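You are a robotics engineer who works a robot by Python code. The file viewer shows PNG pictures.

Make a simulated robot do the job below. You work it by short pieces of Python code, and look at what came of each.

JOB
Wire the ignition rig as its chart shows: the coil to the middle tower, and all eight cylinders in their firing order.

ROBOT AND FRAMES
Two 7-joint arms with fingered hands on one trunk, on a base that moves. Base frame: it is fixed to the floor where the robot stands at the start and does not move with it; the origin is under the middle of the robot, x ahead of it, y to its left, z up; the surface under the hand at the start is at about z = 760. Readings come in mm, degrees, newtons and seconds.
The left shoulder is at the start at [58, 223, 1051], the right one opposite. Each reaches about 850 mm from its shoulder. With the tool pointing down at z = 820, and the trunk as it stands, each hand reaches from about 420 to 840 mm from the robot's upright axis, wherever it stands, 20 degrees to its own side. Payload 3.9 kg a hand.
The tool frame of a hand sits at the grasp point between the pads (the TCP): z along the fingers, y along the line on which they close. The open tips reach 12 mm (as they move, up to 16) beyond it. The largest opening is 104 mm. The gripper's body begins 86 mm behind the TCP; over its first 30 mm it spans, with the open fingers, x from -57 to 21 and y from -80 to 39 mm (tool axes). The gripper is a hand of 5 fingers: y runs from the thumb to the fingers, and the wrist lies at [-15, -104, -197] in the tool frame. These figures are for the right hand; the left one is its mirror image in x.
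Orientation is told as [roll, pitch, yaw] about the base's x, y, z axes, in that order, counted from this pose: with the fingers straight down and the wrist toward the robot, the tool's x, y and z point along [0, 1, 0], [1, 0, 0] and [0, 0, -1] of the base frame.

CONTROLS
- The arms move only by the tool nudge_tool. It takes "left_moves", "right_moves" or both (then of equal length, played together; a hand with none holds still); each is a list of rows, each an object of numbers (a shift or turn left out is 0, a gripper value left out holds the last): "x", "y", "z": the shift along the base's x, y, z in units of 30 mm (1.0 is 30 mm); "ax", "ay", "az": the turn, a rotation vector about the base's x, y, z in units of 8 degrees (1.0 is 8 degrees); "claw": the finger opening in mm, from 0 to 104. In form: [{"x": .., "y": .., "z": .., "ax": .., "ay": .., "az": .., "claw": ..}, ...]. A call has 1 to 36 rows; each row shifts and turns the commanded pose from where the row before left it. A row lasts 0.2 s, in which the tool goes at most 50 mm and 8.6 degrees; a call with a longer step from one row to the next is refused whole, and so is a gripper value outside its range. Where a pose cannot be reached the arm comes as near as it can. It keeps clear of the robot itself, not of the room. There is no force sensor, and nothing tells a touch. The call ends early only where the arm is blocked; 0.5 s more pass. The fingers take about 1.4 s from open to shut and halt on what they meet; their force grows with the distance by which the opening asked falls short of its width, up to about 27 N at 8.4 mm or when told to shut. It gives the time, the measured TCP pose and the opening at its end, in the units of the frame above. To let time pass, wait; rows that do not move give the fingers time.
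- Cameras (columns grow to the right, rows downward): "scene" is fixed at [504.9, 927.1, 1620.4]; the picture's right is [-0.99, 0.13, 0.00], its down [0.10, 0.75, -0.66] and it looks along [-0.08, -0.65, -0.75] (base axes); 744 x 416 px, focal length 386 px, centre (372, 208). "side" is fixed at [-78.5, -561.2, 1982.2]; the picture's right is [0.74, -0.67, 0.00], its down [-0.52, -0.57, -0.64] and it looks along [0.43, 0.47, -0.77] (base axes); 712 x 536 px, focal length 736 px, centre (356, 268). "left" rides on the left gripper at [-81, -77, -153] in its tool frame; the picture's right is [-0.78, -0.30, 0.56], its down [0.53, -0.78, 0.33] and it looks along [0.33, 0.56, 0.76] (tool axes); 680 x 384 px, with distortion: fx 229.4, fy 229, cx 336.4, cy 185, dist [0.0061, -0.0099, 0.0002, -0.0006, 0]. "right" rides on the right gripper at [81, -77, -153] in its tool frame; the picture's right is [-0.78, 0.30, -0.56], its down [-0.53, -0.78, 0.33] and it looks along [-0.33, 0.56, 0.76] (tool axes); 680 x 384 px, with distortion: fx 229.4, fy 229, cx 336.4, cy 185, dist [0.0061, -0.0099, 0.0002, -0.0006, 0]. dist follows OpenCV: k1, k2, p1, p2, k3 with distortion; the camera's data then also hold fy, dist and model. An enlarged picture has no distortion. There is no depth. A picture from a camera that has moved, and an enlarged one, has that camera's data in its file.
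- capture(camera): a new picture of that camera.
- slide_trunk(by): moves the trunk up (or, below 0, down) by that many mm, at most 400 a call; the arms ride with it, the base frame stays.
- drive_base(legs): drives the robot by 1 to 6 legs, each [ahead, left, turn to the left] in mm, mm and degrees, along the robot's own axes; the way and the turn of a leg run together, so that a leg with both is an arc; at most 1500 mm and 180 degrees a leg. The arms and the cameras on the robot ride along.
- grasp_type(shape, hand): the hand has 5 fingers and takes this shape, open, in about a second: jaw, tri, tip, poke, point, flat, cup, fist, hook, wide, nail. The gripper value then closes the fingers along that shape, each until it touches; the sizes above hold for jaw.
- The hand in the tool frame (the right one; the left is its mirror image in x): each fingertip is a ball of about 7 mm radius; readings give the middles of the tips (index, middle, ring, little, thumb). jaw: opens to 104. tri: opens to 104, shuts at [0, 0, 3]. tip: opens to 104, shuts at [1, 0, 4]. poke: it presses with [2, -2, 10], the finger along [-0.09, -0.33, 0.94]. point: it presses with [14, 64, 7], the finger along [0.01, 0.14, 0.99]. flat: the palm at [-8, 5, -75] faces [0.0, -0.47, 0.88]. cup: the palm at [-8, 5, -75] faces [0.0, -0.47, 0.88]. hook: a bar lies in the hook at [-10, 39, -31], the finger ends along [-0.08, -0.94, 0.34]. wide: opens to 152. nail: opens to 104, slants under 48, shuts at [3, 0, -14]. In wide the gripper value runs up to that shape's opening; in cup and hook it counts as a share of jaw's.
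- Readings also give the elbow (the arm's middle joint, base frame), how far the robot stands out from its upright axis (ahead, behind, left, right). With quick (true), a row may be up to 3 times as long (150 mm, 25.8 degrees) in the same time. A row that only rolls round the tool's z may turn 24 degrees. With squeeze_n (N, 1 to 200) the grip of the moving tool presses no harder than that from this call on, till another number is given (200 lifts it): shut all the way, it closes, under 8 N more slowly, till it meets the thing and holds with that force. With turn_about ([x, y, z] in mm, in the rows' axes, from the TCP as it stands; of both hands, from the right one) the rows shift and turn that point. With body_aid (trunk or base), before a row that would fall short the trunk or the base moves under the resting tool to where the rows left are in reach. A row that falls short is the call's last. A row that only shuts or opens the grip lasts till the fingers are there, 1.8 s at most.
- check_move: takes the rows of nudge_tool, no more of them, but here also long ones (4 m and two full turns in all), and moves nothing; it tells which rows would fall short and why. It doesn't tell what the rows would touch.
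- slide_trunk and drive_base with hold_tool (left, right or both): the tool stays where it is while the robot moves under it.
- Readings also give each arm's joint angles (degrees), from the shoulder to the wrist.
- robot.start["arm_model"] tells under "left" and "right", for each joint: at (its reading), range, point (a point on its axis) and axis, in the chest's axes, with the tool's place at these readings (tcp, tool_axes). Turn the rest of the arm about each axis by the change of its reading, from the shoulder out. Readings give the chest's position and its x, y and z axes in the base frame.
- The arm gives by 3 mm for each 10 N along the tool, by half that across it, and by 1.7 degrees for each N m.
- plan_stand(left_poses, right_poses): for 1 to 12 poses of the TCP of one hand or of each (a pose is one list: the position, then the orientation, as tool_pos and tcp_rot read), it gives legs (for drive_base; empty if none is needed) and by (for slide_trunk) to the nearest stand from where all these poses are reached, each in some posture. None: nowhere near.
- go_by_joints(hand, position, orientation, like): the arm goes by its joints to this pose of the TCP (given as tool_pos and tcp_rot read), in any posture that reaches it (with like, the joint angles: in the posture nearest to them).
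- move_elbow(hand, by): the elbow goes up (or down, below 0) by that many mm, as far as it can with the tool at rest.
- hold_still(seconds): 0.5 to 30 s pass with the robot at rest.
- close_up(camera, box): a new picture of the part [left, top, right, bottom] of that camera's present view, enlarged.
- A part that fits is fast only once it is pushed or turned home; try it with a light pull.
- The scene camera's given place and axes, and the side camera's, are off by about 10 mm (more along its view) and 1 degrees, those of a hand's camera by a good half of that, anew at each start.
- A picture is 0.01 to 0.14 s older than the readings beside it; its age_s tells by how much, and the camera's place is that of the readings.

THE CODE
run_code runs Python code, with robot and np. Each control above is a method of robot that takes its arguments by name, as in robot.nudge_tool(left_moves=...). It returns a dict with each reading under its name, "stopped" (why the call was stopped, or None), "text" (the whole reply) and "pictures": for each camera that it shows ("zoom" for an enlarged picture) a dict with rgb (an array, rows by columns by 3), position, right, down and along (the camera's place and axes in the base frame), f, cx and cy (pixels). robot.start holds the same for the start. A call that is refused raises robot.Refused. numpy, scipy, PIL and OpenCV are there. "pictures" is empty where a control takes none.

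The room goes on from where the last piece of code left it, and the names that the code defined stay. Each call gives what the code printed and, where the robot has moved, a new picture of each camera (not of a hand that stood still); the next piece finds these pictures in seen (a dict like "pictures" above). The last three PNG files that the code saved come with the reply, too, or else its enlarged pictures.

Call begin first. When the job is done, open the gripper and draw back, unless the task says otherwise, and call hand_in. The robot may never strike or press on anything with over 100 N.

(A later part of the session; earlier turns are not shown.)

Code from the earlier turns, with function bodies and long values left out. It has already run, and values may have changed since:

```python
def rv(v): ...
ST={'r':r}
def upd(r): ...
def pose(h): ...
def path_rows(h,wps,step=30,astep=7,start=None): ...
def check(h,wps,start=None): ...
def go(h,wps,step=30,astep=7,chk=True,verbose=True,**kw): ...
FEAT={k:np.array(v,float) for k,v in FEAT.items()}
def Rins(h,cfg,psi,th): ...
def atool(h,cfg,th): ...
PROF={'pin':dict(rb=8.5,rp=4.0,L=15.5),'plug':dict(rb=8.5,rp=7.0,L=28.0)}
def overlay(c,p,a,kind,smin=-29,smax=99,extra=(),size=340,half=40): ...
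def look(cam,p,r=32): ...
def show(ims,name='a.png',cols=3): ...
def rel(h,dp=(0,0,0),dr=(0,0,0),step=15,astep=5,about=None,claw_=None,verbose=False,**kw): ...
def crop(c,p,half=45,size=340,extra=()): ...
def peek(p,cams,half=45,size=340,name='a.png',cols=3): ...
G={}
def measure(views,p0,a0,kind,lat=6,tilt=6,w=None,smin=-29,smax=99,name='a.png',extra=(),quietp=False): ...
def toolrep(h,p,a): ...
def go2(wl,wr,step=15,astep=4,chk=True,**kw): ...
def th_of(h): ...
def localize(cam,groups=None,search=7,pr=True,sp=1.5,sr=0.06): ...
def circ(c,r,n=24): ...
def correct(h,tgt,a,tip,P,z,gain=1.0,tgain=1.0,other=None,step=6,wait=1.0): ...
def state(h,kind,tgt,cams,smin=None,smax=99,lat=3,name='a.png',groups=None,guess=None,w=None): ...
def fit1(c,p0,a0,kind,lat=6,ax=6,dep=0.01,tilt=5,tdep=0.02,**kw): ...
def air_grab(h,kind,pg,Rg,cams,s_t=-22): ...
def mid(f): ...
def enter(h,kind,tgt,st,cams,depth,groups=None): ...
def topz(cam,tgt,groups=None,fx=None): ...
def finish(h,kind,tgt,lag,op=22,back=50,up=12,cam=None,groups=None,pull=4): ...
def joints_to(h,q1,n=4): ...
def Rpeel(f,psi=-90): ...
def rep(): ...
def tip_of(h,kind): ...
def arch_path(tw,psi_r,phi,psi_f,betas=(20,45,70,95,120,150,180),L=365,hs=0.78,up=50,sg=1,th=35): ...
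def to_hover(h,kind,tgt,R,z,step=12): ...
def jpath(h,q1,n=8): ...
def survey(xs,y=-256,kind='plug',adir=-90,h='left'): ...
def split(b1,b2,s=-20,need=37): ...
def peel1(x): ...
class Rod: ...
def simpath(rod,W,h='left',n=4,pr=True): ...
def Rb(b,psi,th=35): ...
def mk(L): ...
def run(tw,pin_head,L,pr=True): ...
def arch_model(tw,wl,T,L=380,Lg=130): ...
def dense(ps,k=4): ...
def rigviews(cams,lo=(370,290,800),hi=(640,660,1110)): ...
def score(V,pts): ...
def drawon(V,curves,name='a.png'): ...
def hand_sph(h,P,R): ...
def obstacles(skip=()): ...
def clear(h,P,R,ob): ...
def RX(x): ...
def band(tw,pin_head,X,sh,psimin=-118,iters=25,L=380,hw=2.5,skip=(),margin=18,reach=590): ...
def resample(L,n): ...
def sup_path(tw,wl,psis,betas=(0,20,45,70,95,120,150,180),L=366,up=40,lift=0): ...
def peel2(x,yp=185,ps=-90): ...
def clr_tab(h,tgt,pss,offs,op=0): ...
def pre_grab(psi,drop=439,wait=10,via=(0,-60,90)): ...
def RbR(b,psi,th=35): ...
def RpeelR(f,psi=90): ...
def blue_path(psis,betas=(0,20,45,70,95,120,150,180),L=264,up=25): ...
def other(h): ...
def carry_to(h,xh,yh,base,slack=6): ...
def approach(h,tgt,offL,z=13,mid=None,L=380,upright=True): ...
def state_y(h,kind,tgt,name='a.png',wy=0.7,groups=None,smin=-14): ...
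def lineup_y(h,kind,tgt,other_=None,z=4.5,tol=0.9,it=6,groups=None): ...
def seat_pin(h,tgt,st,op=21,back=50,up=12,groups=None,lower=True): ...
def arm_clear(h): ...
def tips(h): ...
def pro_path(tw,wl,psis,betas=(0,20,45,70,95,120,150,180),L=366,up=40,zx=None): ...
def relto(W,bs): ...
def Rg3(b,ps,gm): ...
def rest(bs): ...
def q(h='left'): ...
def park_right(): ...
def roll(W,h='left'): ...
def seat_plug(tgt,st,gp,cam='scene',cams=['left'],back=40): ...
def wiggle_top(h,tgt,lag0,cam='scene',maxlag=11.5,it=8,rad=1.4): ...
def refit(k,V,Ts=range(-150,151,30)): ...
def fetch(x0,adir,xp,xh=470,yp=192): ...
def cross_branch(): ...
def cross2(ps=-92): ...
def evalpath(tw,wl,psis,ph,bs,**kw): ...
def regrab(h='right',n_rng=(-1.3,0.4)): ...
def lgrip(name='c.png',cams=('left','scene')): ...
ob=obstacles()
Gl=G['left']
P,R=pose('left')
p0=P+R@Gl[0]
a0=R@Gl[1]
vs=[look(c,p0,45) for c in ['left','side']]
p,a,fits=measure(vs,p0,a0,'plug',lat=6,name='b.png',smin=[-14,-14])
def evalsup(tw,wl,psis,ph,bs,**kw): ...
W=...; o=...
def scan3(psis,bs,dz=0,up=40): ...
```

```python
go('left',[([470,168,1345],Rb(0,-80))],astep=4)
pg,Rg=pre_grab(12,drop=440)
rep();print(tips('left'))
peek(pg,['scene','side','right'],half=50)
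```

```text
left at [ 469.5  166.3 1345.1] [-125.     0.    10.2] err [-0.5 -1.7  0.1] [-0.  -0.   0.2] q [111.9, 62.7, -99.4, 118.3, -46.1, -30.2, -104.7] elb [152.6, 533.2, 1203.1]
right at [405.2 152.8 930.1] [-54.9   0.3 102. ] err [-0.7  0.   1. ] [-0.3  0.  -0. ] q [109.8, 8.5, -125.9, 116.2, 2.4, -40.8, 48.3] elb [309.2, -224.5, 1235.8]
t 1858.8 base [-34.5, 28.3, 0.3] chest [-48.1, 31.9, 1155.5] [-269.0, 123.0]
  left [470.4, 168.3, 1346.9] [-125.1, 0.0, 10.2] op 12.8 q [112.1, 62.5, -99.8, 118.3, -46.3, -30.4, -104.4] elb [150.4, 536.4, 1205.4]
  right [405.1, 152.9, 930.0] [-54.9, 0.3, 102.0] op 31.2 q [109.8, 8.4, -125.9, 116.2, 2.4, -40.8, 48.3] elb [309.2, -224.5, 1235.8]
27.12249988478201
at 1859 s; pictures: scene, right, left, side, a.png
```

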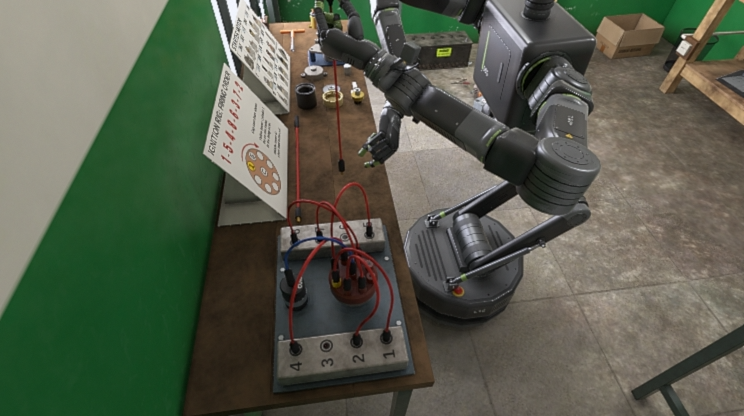

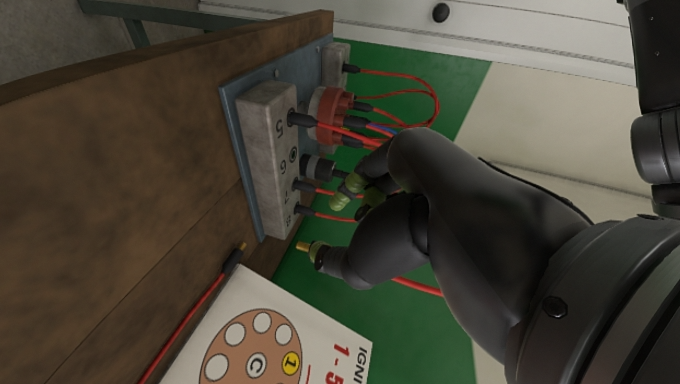

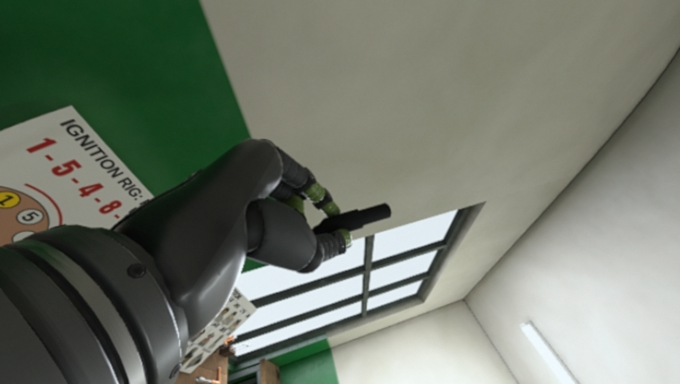

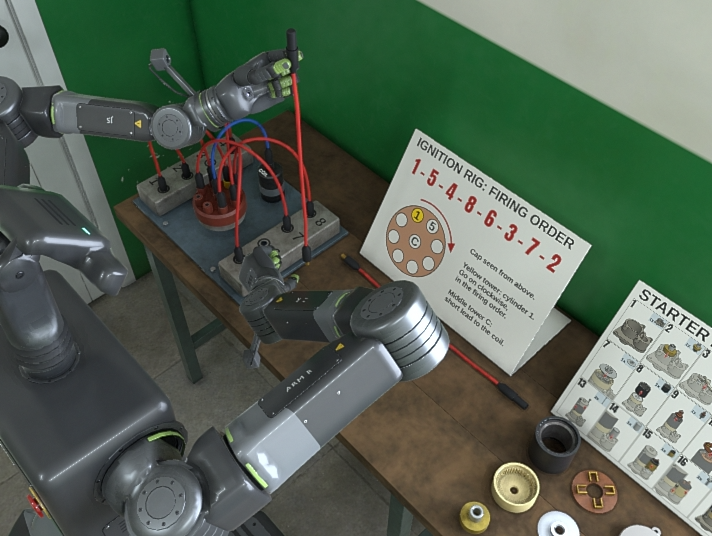

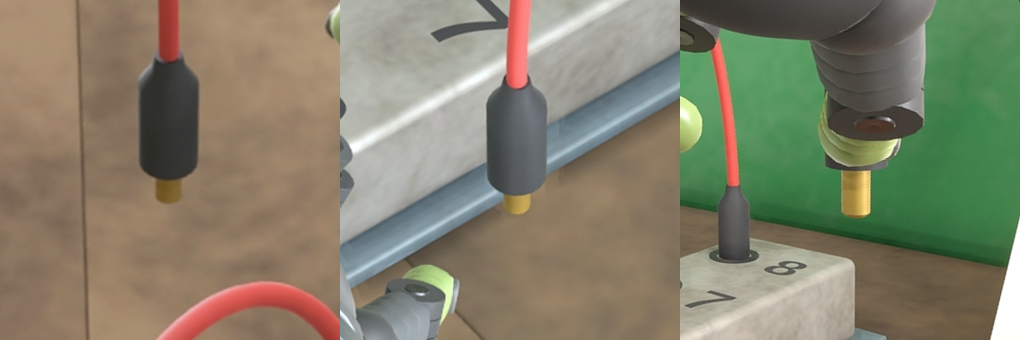

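```python
air_grab('right','pin',pg,Rg,['scene','side'])
print(tips('right'),ST['r']['right_fingertips']);rep()
```

```text
boot [469.8 163.3 906.6] axis% [   0.6    0.3 -100. ] miss [(-0.0, -0.0), (-0.0, 0.0)] ang [-0.0, -0.0] ['n=[(70, 70)] rms=0.24', 'n=[(67, 68)] rms=0.08']
  air [  0.6   3.3 -21.2] n=[(66, 66)] rms=0.12
  air [ -0.1   1.5 -21.4] n=[(66, 66)] rms=0.12
  air [ -0.5   1.3 -21.3] n=[(66, 66)] rms=0.11
  air [  1.1   1.7 -23.3] n=[(65, 66)] rms=0.10
  air [  1.    1.6 -23.3] n=[(66, 66)] rms=0.12
20 17.9; 16.5 15.1; 0 11.8; 
  t 1872.3 op 11.8 n=[(60, 60)] rms=0.12 right in tool: shoulder [18.8 -1.3 16.4] th 36.0 ay -4.4 grip s -22.8 axis pt [0.4 0.5 3. ]
25.852659437667143 [[0.4, 12.5, 4.5], [-9.3, -4.6, -49.3], [-24.5, -6.7, -58.0], [-36.0, -8.6, -63.4], [0.0, -13.3, 2.9]]
t 1872.3 base [-34.5, 28.3, 0.3] chest [-47.1, 32.4, 1154.0] [-269.0, 123.0]
  left [470.4, 168.4, 1346.8] [-125.1, 0.0, 10.2] op 14.4 q [113.8, 62.5, -101.2, 118.4, -46.1, -30.6, -103.9] elb [148.7, 534.9, 1209.1]
  right [466.0, 162.8, 931.0] [-54.9, -0.1, 102.2] op 11.8 q [104.9, 10.5, -120.7, 104.0, 8.1, -30.1, 37.0] elb [313.8, -234.5, 1206.2]
at 1872 s; pictures: scene, right, side, b.png, a.png
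```

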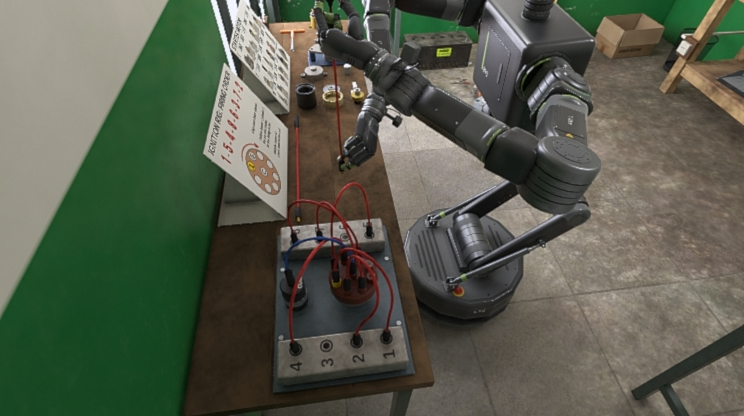

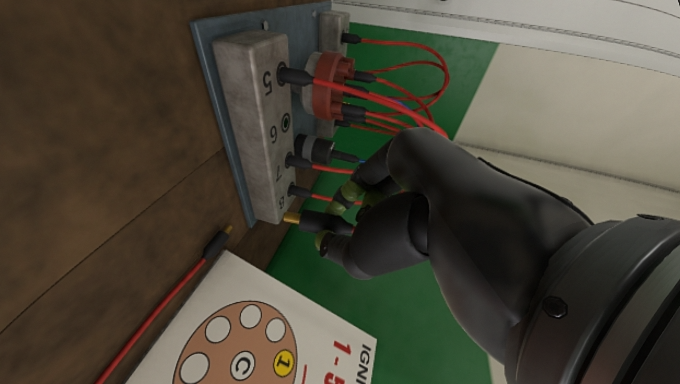

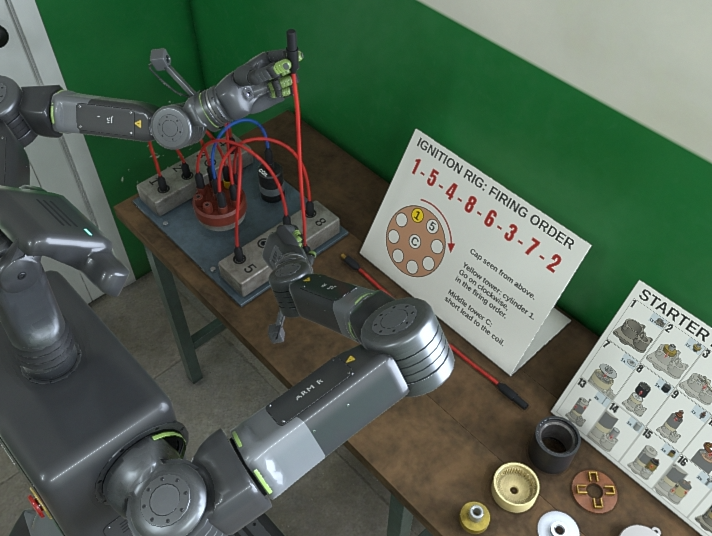

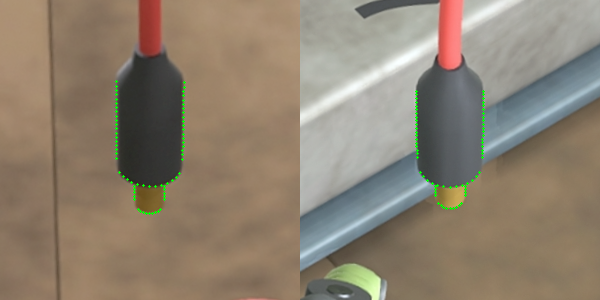

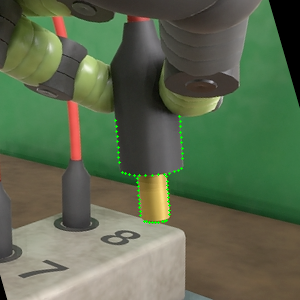

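```python
R=pose('right')[1]
print([round(clear('right',np.array([370,y,931.]),R,ob).min()) for y in range(160,480,20)])
carry_to('right',370,477-6,(-75,377))
print(tips('left'),tips('right'))
```

```text
[133, 116, 98, 80, 64, 51, 42, 39, 33, 33, 41, 53, 64, 68, 66, 69]
base [-132.4, 28.6, 0.1] L [372.8, 166.8, 1339.1] R [368.1, 162.5, 929.7] out [542.0, 384.0, 576.0, 330.0] t 1875.6
base [-132.2, 336.0, 0.1] L [372.5, 479.0, 1339.8] R [367.8, 474.6, 930.7] out [541.0, 384.0, 577.0, 328.0] t 1878.5
base [-74.7, 382.5, 0.4] L [373.4, 478.6, 1341.2] R [368.3, 473.6, 931.5] out [483.0, 385.0, 568.0, 377.0] t 1880.7
t 1880.7 base [-74.7, 382.5, 0.4] chest [-88.4, 383.0, 1154.1] [-269.0, 123.0]
  left [373.4, 478.6, 1341.2] [-125.1, 0.1, 10.2] op 14.4 q [117.7, 61.1, -103.8, 131.1, -32.5, -41.6, -117.9] elb [109.1, 883.7, 1224.5]
  right [368.3, 473.6, 931.5] [-55.1, -0.1, 102.2] op 9.1 q [104.5, 18.1, -120.7, 119.5, 4.9, -39.4, 36.2] elb [262.9, 73.2, 1205.9]
26.50075470623431 26.398484805003488
at 1881 s; pictures: scene, right, left, side
```

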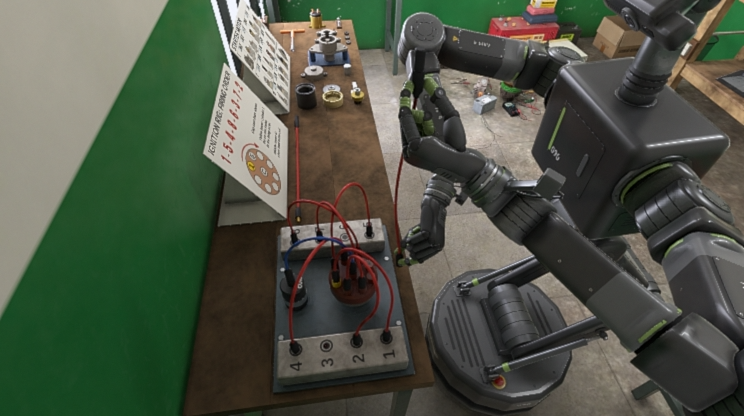

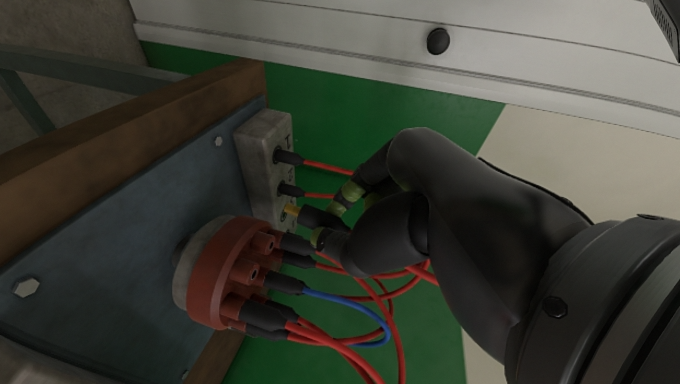

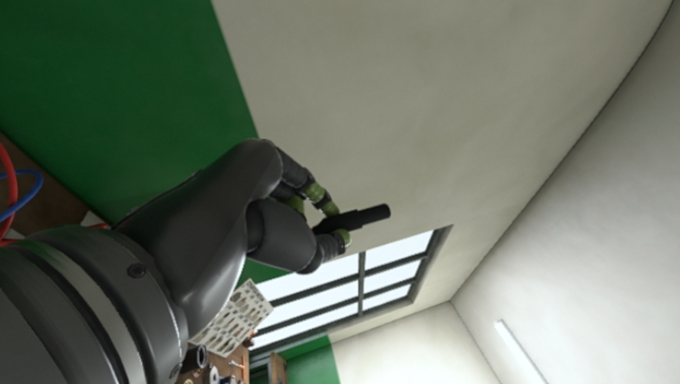

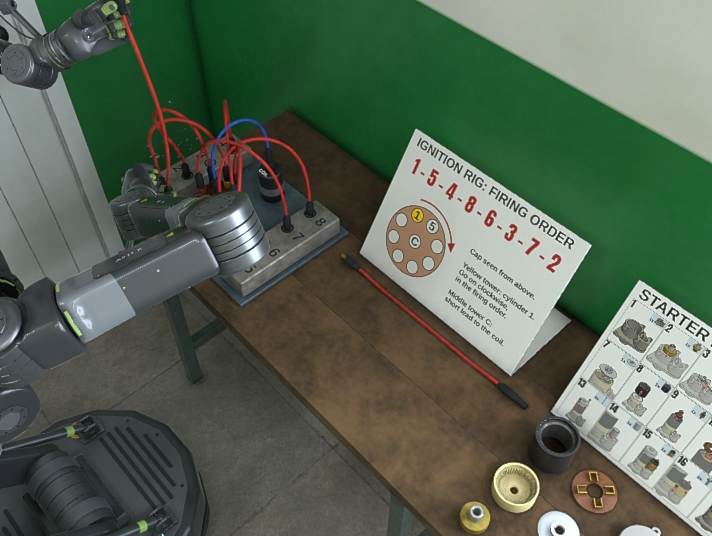

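```python
approach('right','t3',(-15,-4),mid=[(-30,-6,6)],upright=False)
st=state('right','pin','t3',['right','scene'],smin=[-14,-29])
```

```text
left [412.7, 476.1, 1331.5] [-125.1, 0.1, 10.2] op 14.4 q [113.0, 57.2, -102.2, 123.1, -38.7, -39.2, -113.3] elb [132.7, 869.2, 1214.6]
right [429.5, 479.8, 922.0] [-55.1, -0.1, 102.2] op 9.3 q [102.8, 17.0, -120.5, 106.7, 5.5, -28.4, 34.3] elb [270.5, 80.5, 1193.1]
boot [433.9 488.3 895.9] axis% [ 16.6  35.9 -91.8] miss [(-0.1, 0.6), (-0.4, -2.1)] ang [-0.0, -0.1] ['n=[(42, 54)] rms=0.20', 'n=[(36, 72)] rms=0.20']
  tip-hole [4.24, 16.67, 12.24] shoulder-hole [1.7, 11.3, 26.0] tilt [9.5, 20.6] | th 49.4 ay 18.0 s -24.3 axpt [ 2.4 -0.1  1.5] op 9.9 holes [3, 99]
at 1885 s; pictures: scene, right, left, side, a.png
```

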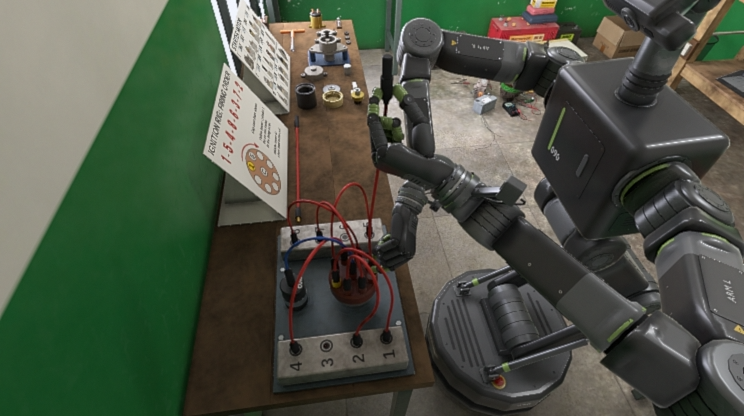

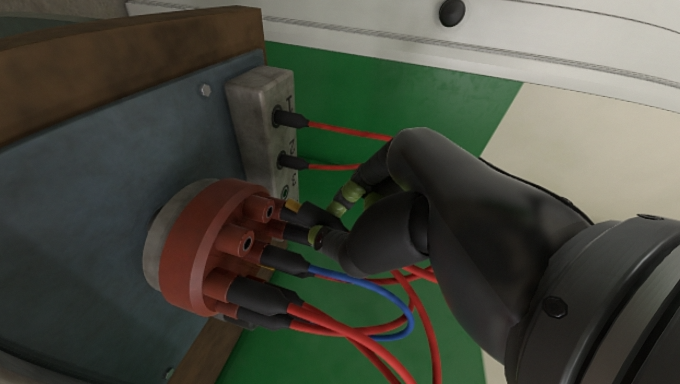

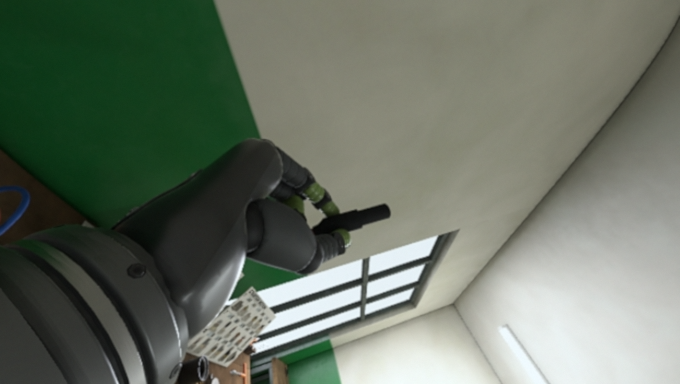

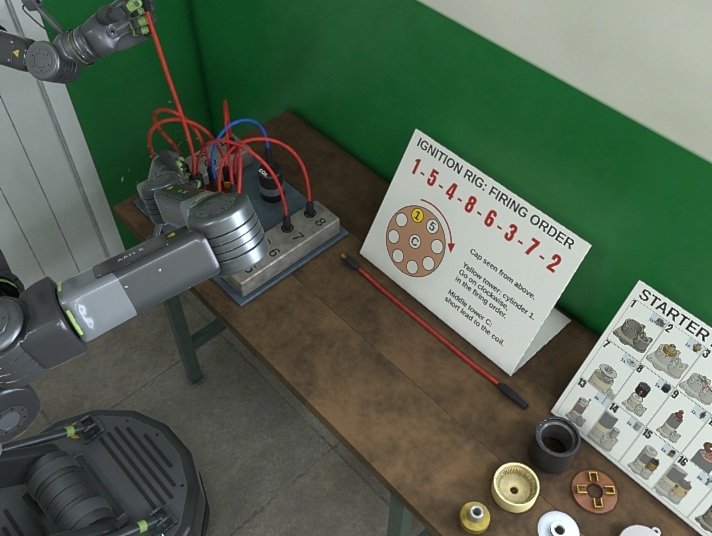

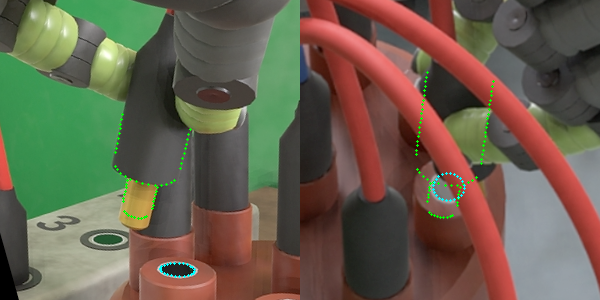

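```python
print(ST['r']['right_fingertips'],tips('right'))
PL,PR=pose('left')[0],pose('right')[0]
go2([(PL+[-25,0,9],None)],[(PR+[-42,-3,9],None)],step=8)
rel('left',[0,0,4],step=2);upd(robot.hold_still(seconds=1))
P,R=pose('right')
peek(P+[0,0,-10],['right','scene','side'],half=45)
print(ST['r']['right_fingertips'],tips('right'),pose('left')[0]-P)
```

```text
[[0.6, 11.6, 3.4], [-8.5, -2.1, -58.5], [-24.9, -4.2, -64.9], [-37.2, -6.2, -70.9], [6.3, -12.6, 2.6]] 24.875087939543047
left [389.0, 475.7, 1339.4] [-125.1, 0.1, 10.2] op 14.4 q [116.5, 59.0, -103.5, 127.8, -34.1, -41.0, -116.4] elb [120.8, 876.5, 1219.6]
right [386.6, 476.7, 931.1] [-55.1, -0.1, 102.1] op 9.9 q [104.5, 17.8, -120.6, 115.8, 5.4, -36.0, 35.7] elb [266.0, 77.4, 1202.3]
[[0.4, 10.6, 4.0], [-8.5, -2.1, -58.5], [-24.9, -4.2, -64.9], [-37.2, -6.2, -70.9], [4.6, -13.8, 3.2]] 24.771758112818716 [  1.9  -2.  412.2]
at 1889 s; pictures: scene, right, left, side, a.png
```

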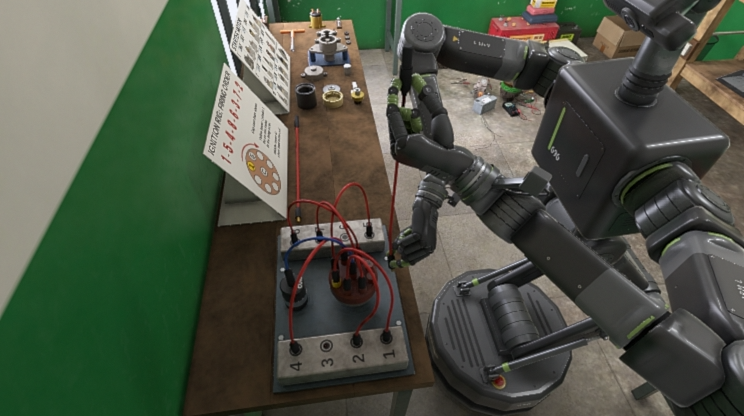

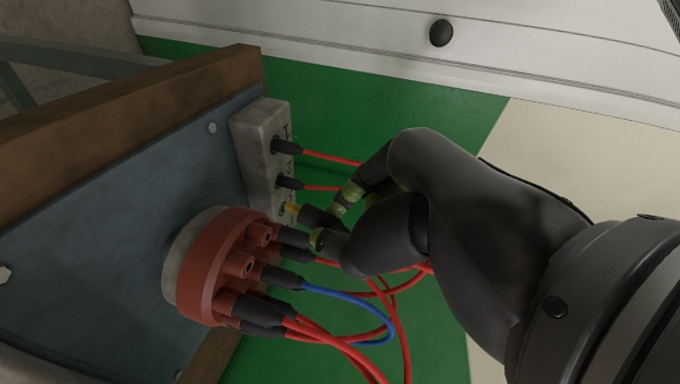

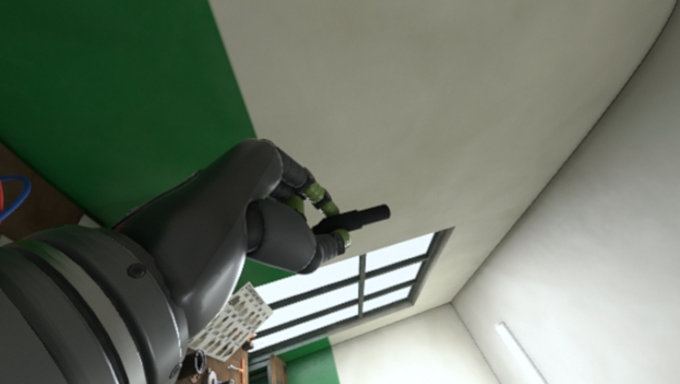

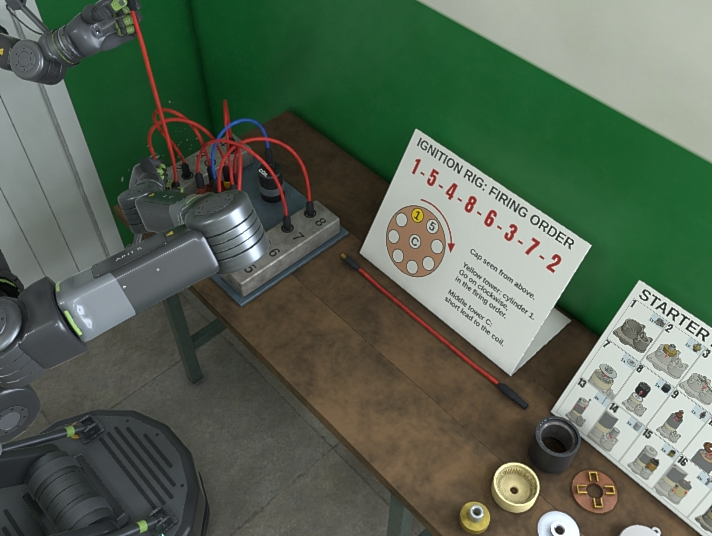

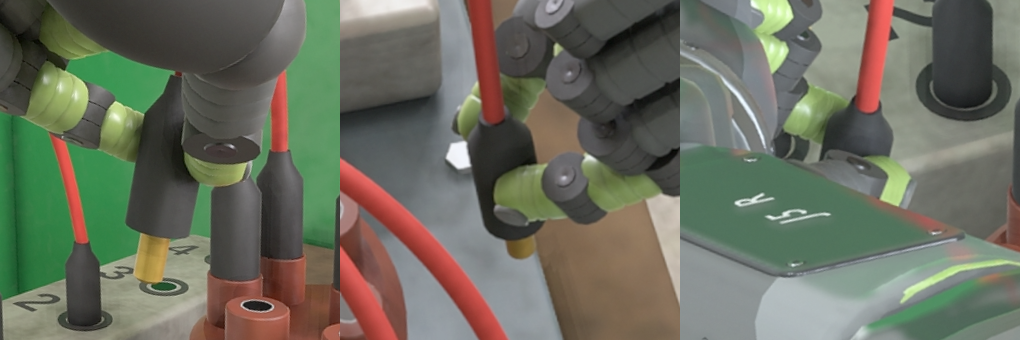

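```python
rel('left',[0,0,2.5],step=2)
regrab()
rep()
```

```text
air [ -5.7  -5.5 -21.7] n=[(63, 66)] rms=0.15
  air [  1.9   0.6 -22.7] n=[(67, 68)] rms=0.15
  air [ -1.7   1.  -22.6] n=[(64, 68)] rms=0.13
  air [  2.3  -0.6 -20.4] n=[(68, 68)] rms=0.13
  air [ -0.6   0.3 -22.7] n=[(63, 68)] rms=0.14
  air [ -0.3   0.5 -22.8] n=[(62, 68)] rms=0.13
20 20.1; 16.5 15.2; 0 13.2; 
  t 1907.1 op 13.2 n=[(58, 58)] rms=0.16 right in tool: shoulder [19.1 -4.  15.8] th 36.1 ay -4.5 grip s -22.9 axis pt [ 0.7 -2.2  2.3]
25.71322616864714 [[1.0, 11.8, 2.9], [-7.2, -3.2, -57.4], [-24.6, -4.0, -64.8], [-37.1, -5.4, -69.7], [0.2, -13.9, 2.7]]
t 1907.1 base [-74.8, 382.5, 0.4] chest [-87.1, 382.7, 1153.8] [-269.0, 123.0]
  left [387.1, 475.5, 1346.6] [-125.1, 0.1, 10.2] op 14.3 q [117.5, 59.0, -103.2, 127.8, -32.7, -40.5, -117.0] elb [117.4, 875.9, 1225.3]
  right [386.1, 470.7, 931.5] [-55.0, -0.1, 102.4] op 13.2 q [104.6, 19.2, -120.7, 116.8, 5.1, -35.8, 35.3] elb [263.6, 65.8, 1202.8]
at 1907 s; pictures: scene, right, side, a.png
```

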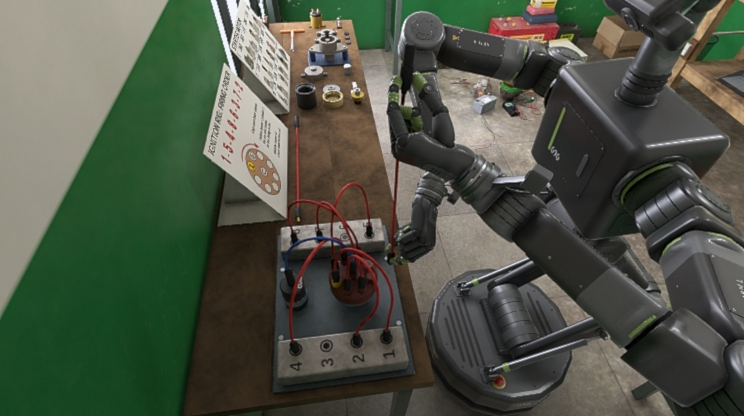

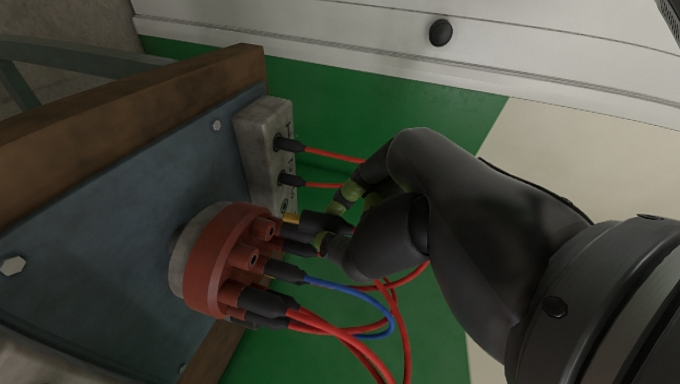

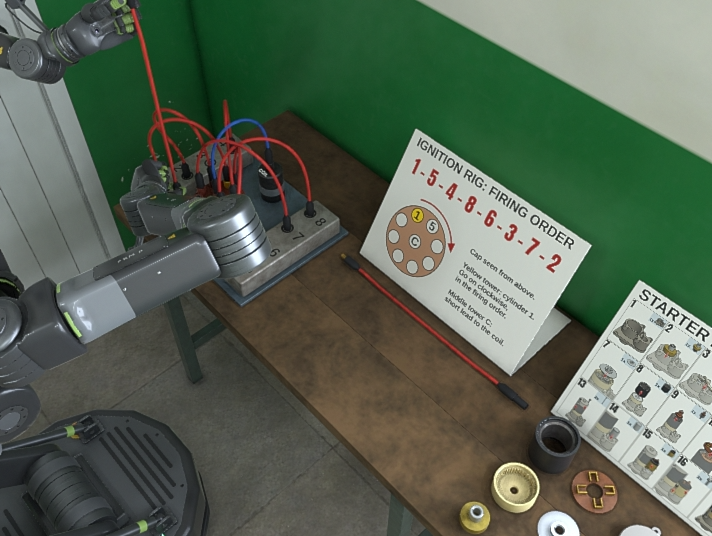

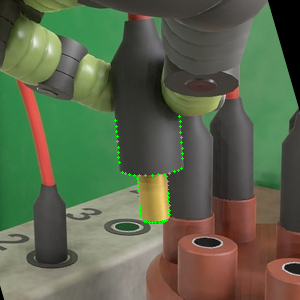

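```python
rel('left',[0,0,-2],step=2)
approach('right','t3',(-5,2),mid=[(-25,-4,6)],upright=False)
st=state('right','pin','t3',['right'],smin=[-14],name='b.png')
print(ST['r']['right_fingertips'],tips('right'))
peek(FEAT['t3']+[0,0,20],['right','scene','side'],half=40)
```

```text
left [423.3, 483.9, 1335.3] [-125.1, 0.1, 10.2] op 14.4 q [112.4, 57.6, -101.3, 120.6, -40.6, -36.7, -111.1] elb [132.4, 870.9, 1214.4]
right [427.9, 478.9, 922.4] [-55.0, -0.1, 102.3] op 13.1 q [102.8, 17.2, -120.4, 107.1, 5.6, -28.7, 34.1] elb [268.7, 81.3, 1194.3]
   n=[(57, 58)] rms=0.12 x=[ 3.1  1.   0.3  1.1 -1.6]
  tip-hole [-2.15, -0.22, 13.26] shoulder-hole [-2.8, 0.3, 28.2] tilt [2.6, -2.2] | th 37.2 ay -2.8 s -23.1 axpt [2.2 0.1 0.6] op 13.2 holes [3]
[[1.7, 10.6, 2.9], [-7.6, -1.7, -60.1], [-24.6, -4.0, -64.8], [-37.1, -5.4, -69.7], [0.3, -14.2, 2.0]] 24.85578403510941
at 1910 s; pictures: scene, right, left, side, b.png, a.png
```

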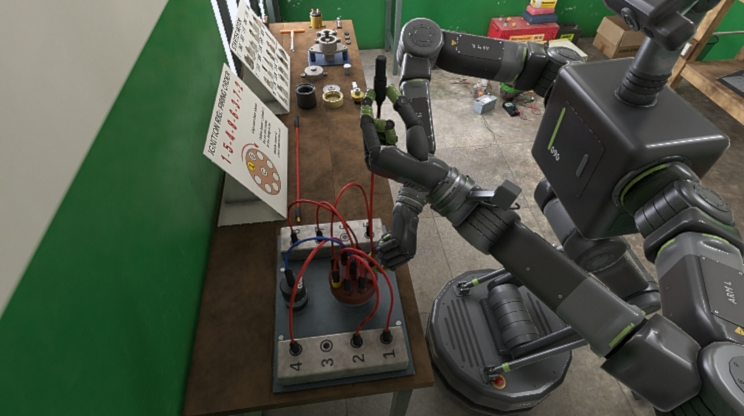

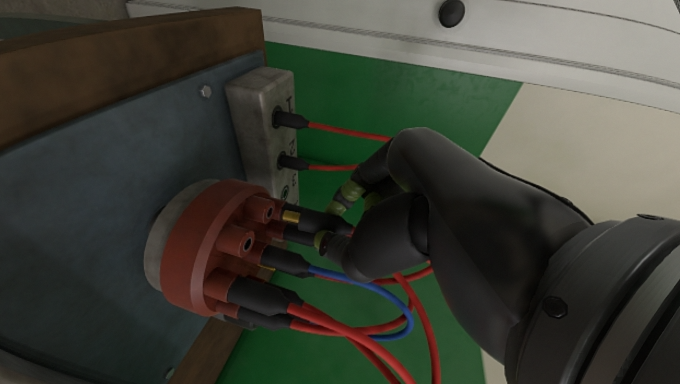

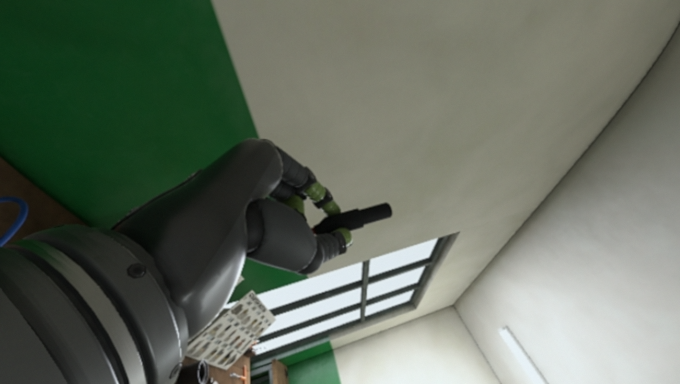

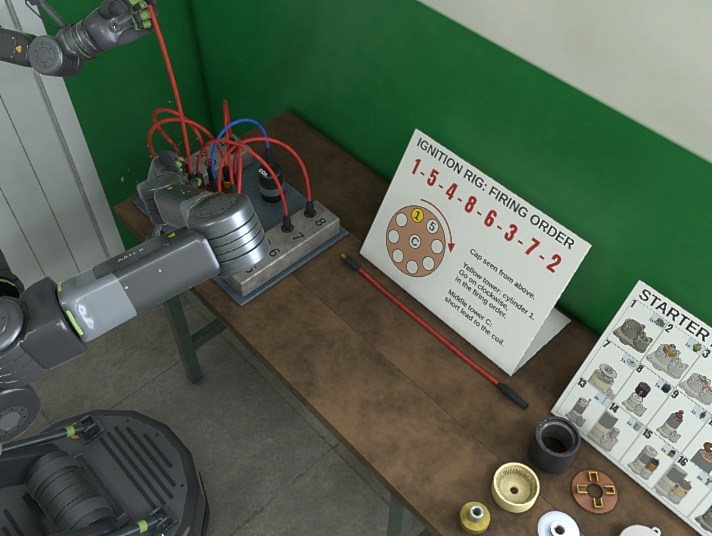

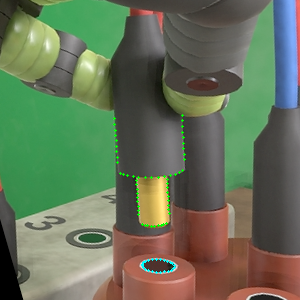

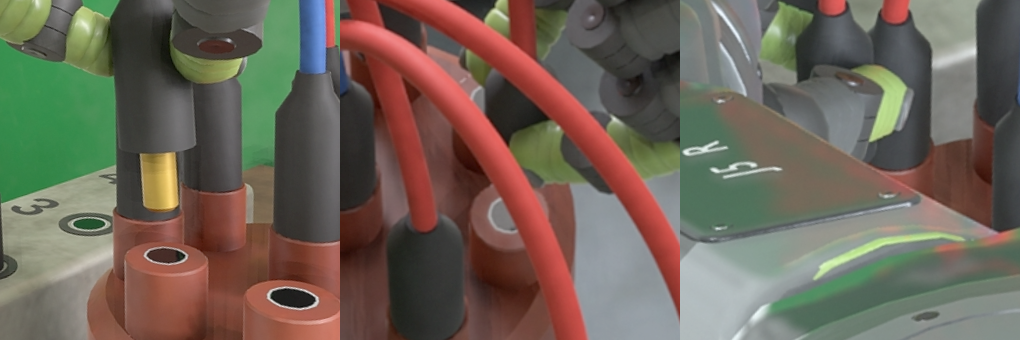

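```python
PL,PR=pose('left')[0],pose('right')[0]
go2([(PL+[-40,0,0],None)],[(PR+[-40,0,0],None)],step=8);upd(robot.hold_still(seconds=1))
st1=state('right','pin','t3',['right'],smin=[-14],name='b.png')
st=state('right','pin','t3',['right','scene'],smin=[-14,-29])
print(localize('right',None,pr=True)[1])
```

```text
left [382.8, 483.2, 1335.4] [-125.1, 0.2, 10.3] op 14.4 q [116.3, 61.0, -103.4, 129.3, -34.8, -40.4, -116.3] elb [108.5, 882.4, 1216.8]
right [388.2, 479.5, 922.7] [-55.0, -0.1, 102.4] op 13.1 q [103.5, 17.4, -120.6, 115.0, 4.7, -36.1, 35.7] elb [267.3, 80.9, 1197.4]
   n=[(58, 60)] rms=0.16 x=[-0.7 -1.3  0.3  2.2  3.2]
  tip-hole [-43.03, 1.22, 12.7] shoulder-hole [-42.7, 1.8, 27.7] tilt [-1.1, -2.4] | th 33.4 ay -2.2 s -23.5 axpt [ 1.  -0.1  2. ] op 13.1 holes [2]
boot [388.7 478.4 897.8] axis% [ -2.5  -4.3 -99.9] miss [(-0.0, 0.0), (-0.0, -0.2)] ang [0.0, 0.0] ['n=[(59, 60)] rms=0.15', 'n=[(50, 60)] rms=0.14']
  tip-hole [-43.81, 0.69, 12.96] shoulder-hole [-43.4, 1.3, 27.9] tilt [-1.4, -2.5] | th 33.1 ay -2.2 s -23.3 axpt [ 1.3 -0.4  1.5] op 13.1 holes [2, 99]
  loc right [0.44, 0.09, 0.29] [0.0, -0.0, -0.0] {'t6': 0.02, 't3': 0.02}
[ 0.4  0.1  0.3  0.  -0.  -0. ]
at 1913 s; pictures: scene, right, left, side, b.png, a.png
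```

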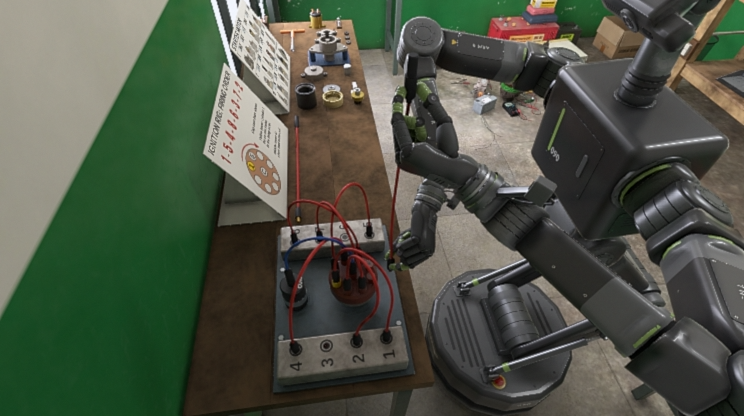

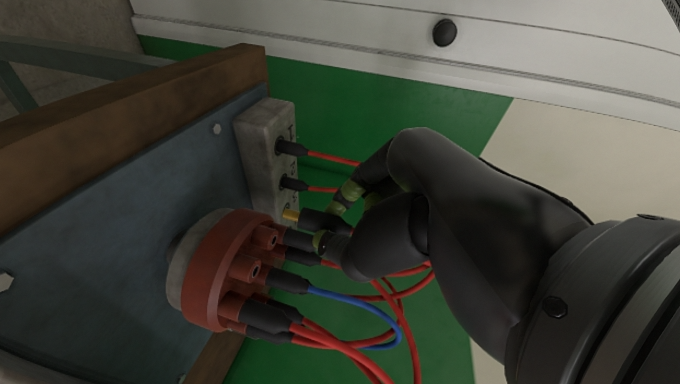

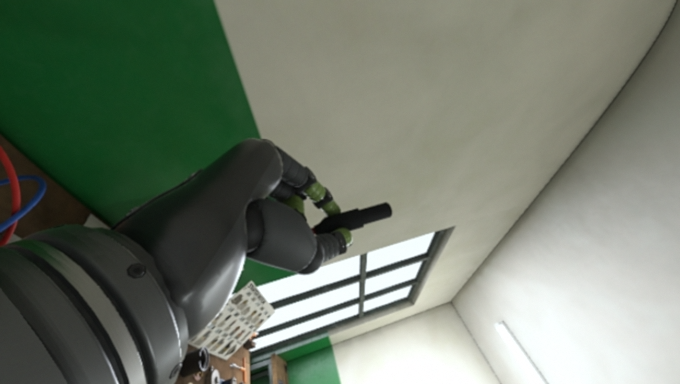

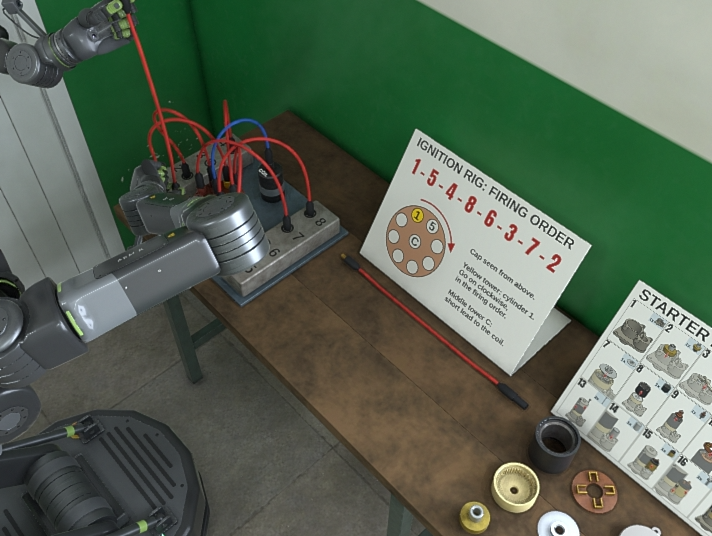

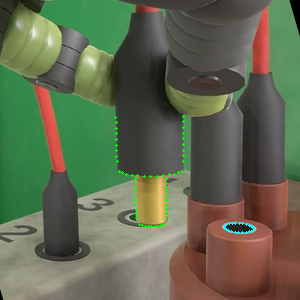

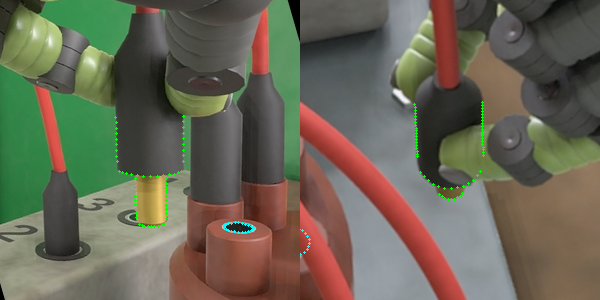

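```python
def state1(h,kind,tgt,smin=-14,dep=0.25,tdep=0.8,name='a.png',groups=None):
    fx=localize(h,groups,pr=False);P,R=pose(h);x=fx[1];P=P+x[:3];R=rv(x[3:])@R;pt,at=G[h];p0,a0=P+R@pt,R@at
    c=fx[0](look(h,p0+(8 if kind=='plug' else 0)*a0,38))
    p,a,info=fit1(c,p0,a0,kind,lat=2.5,ax=2.5,dep=dep,tilt=4,tdep=tdep,smin=smin);print('  ',info,x.round(2))
    show([overlay(c,p,a,kind,half=40,size=300,smin=smin,extra=[circ(FEAT[tgt],4.3 if tgt[0]!='w' else 7.5)]),crop(look('scene',FEAT[tgt]+[0,0,12],30),FEAT[tgt]+[0,0,12],25,300)],name)
    tip=p+(PROF[kind]['L']-0.3)*a;G[h]=(R.T@(p-P),R.T@a)
    print(f"  tip-hole {np.round(tip-FEAT[tgt],2).tolist()} tilt {np.round(np.degrees(a[:2]),1).tolist()} th {th_of(h):.1f} op {ST['r'][h+'_opening']} holes {fx[2]}")
    return p,a,tip,P
p,a,tip,P=st
correct('right','t3',a,tip,P,11,other=[43,0,-3],step=7)
st=state1('right','pin','t3',name='b.png')
p,a,tip,P=st
correct('right','t3',a,tip,P,4.5,gain=0.9,tgain=0,other=[0,0,-7],step=4)
st=state1('right','pin','t3')
```

```text
n=[(58, 58)] rms=0.10 x=[-0.7  0.2  0.6  0.2 -3.4] [ 0.1  0.9  0.5  0.  -0.  -0. ]
  tip-hole [2.1, 1.57, 9.93] tilt [2.5, 2.2] th 36.0 op 13.1 holes 3
   n=[(57, 58)] rms=0.13 x=[ 0.5  0.8 -0.7 -1.  -0.2] [ 0.6  0.8  0.1 -0.  -0.  -0.1]
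  tip-hole [0.6, -0.01, 5.54] tilt [3.2, 1.4] th 36.6 op 13.1 holes 3
at 1918 s; pictures: scene, right, left, side, b.png, a.png
```

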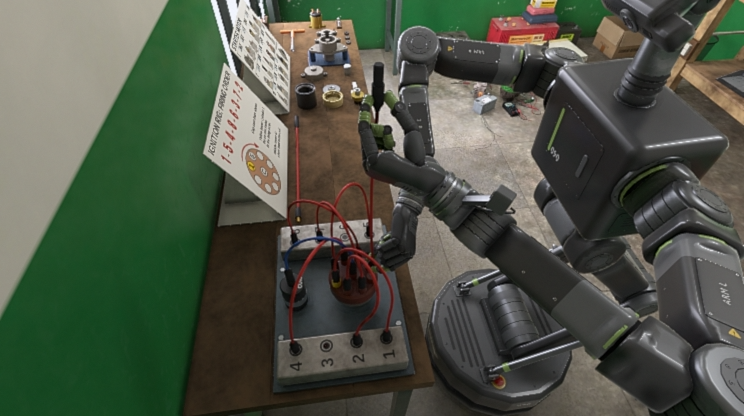

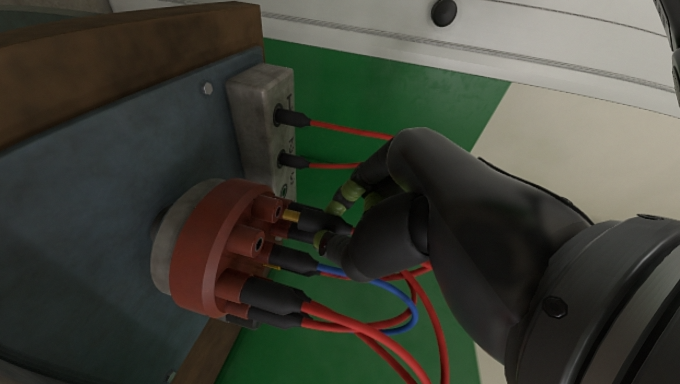

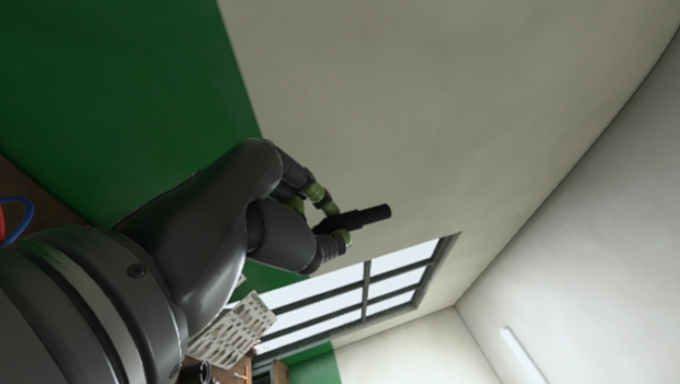

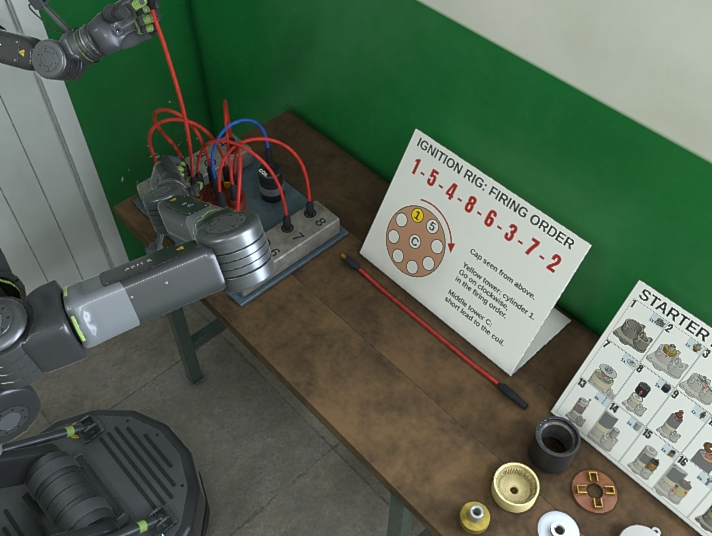

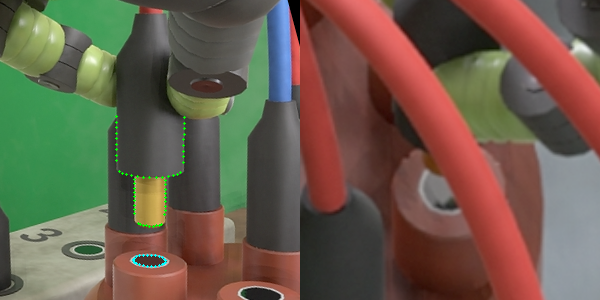

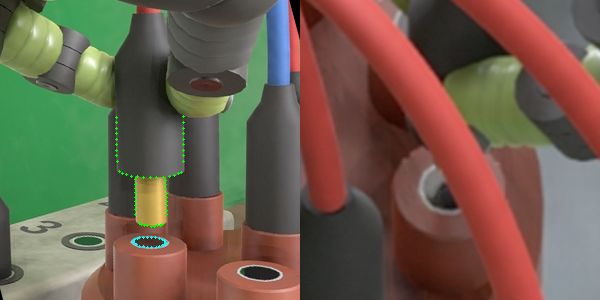

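```python
rel('left',[0,0,-5],step=4)
print(pose('left')[0]-pose('right')[0])
st=state1('right','pin','t3',name='b.png')
e=st[2]-FEAT['t3']
if np.hypot(*e[:2])>0.9:
    p,a,tip,P=st;correct('right','t3',a,tip,P,4.0,gain=0.8,tgain=0,step=4);st=state1('right','pin','t3',name='b.png');e=st[2]-FEAT['t3']
assert np.hypot(*e[:2])<1.0
g=enter('right','pin','t3',st,['right'],4.5)
peek(FEAT['t3']+[0,0,15],['right','scene'],half=30)
```

```text
[ -4.1   8.  407.3]
   n=[(58, 58)] rms=0.11 x=[-0.1  0.4 -0.1  0.   0. ] [ 0.5  0.8  0.2 -0.  -0.  -0.1]
  tip-hole [0.25, -0.27, 5.65] tilt [3.2, 1.4] th 36.6 op 13.1 holes 3
  entered: gap 11.2 lat [-0.1  0.1] tilt [ 0.4 -0.6] n=[(37, 37)] rms=0.08 holes 2 gaps [11.2]
at 1920 s; pictures: scene, right, left, side, b.png, a.png
```

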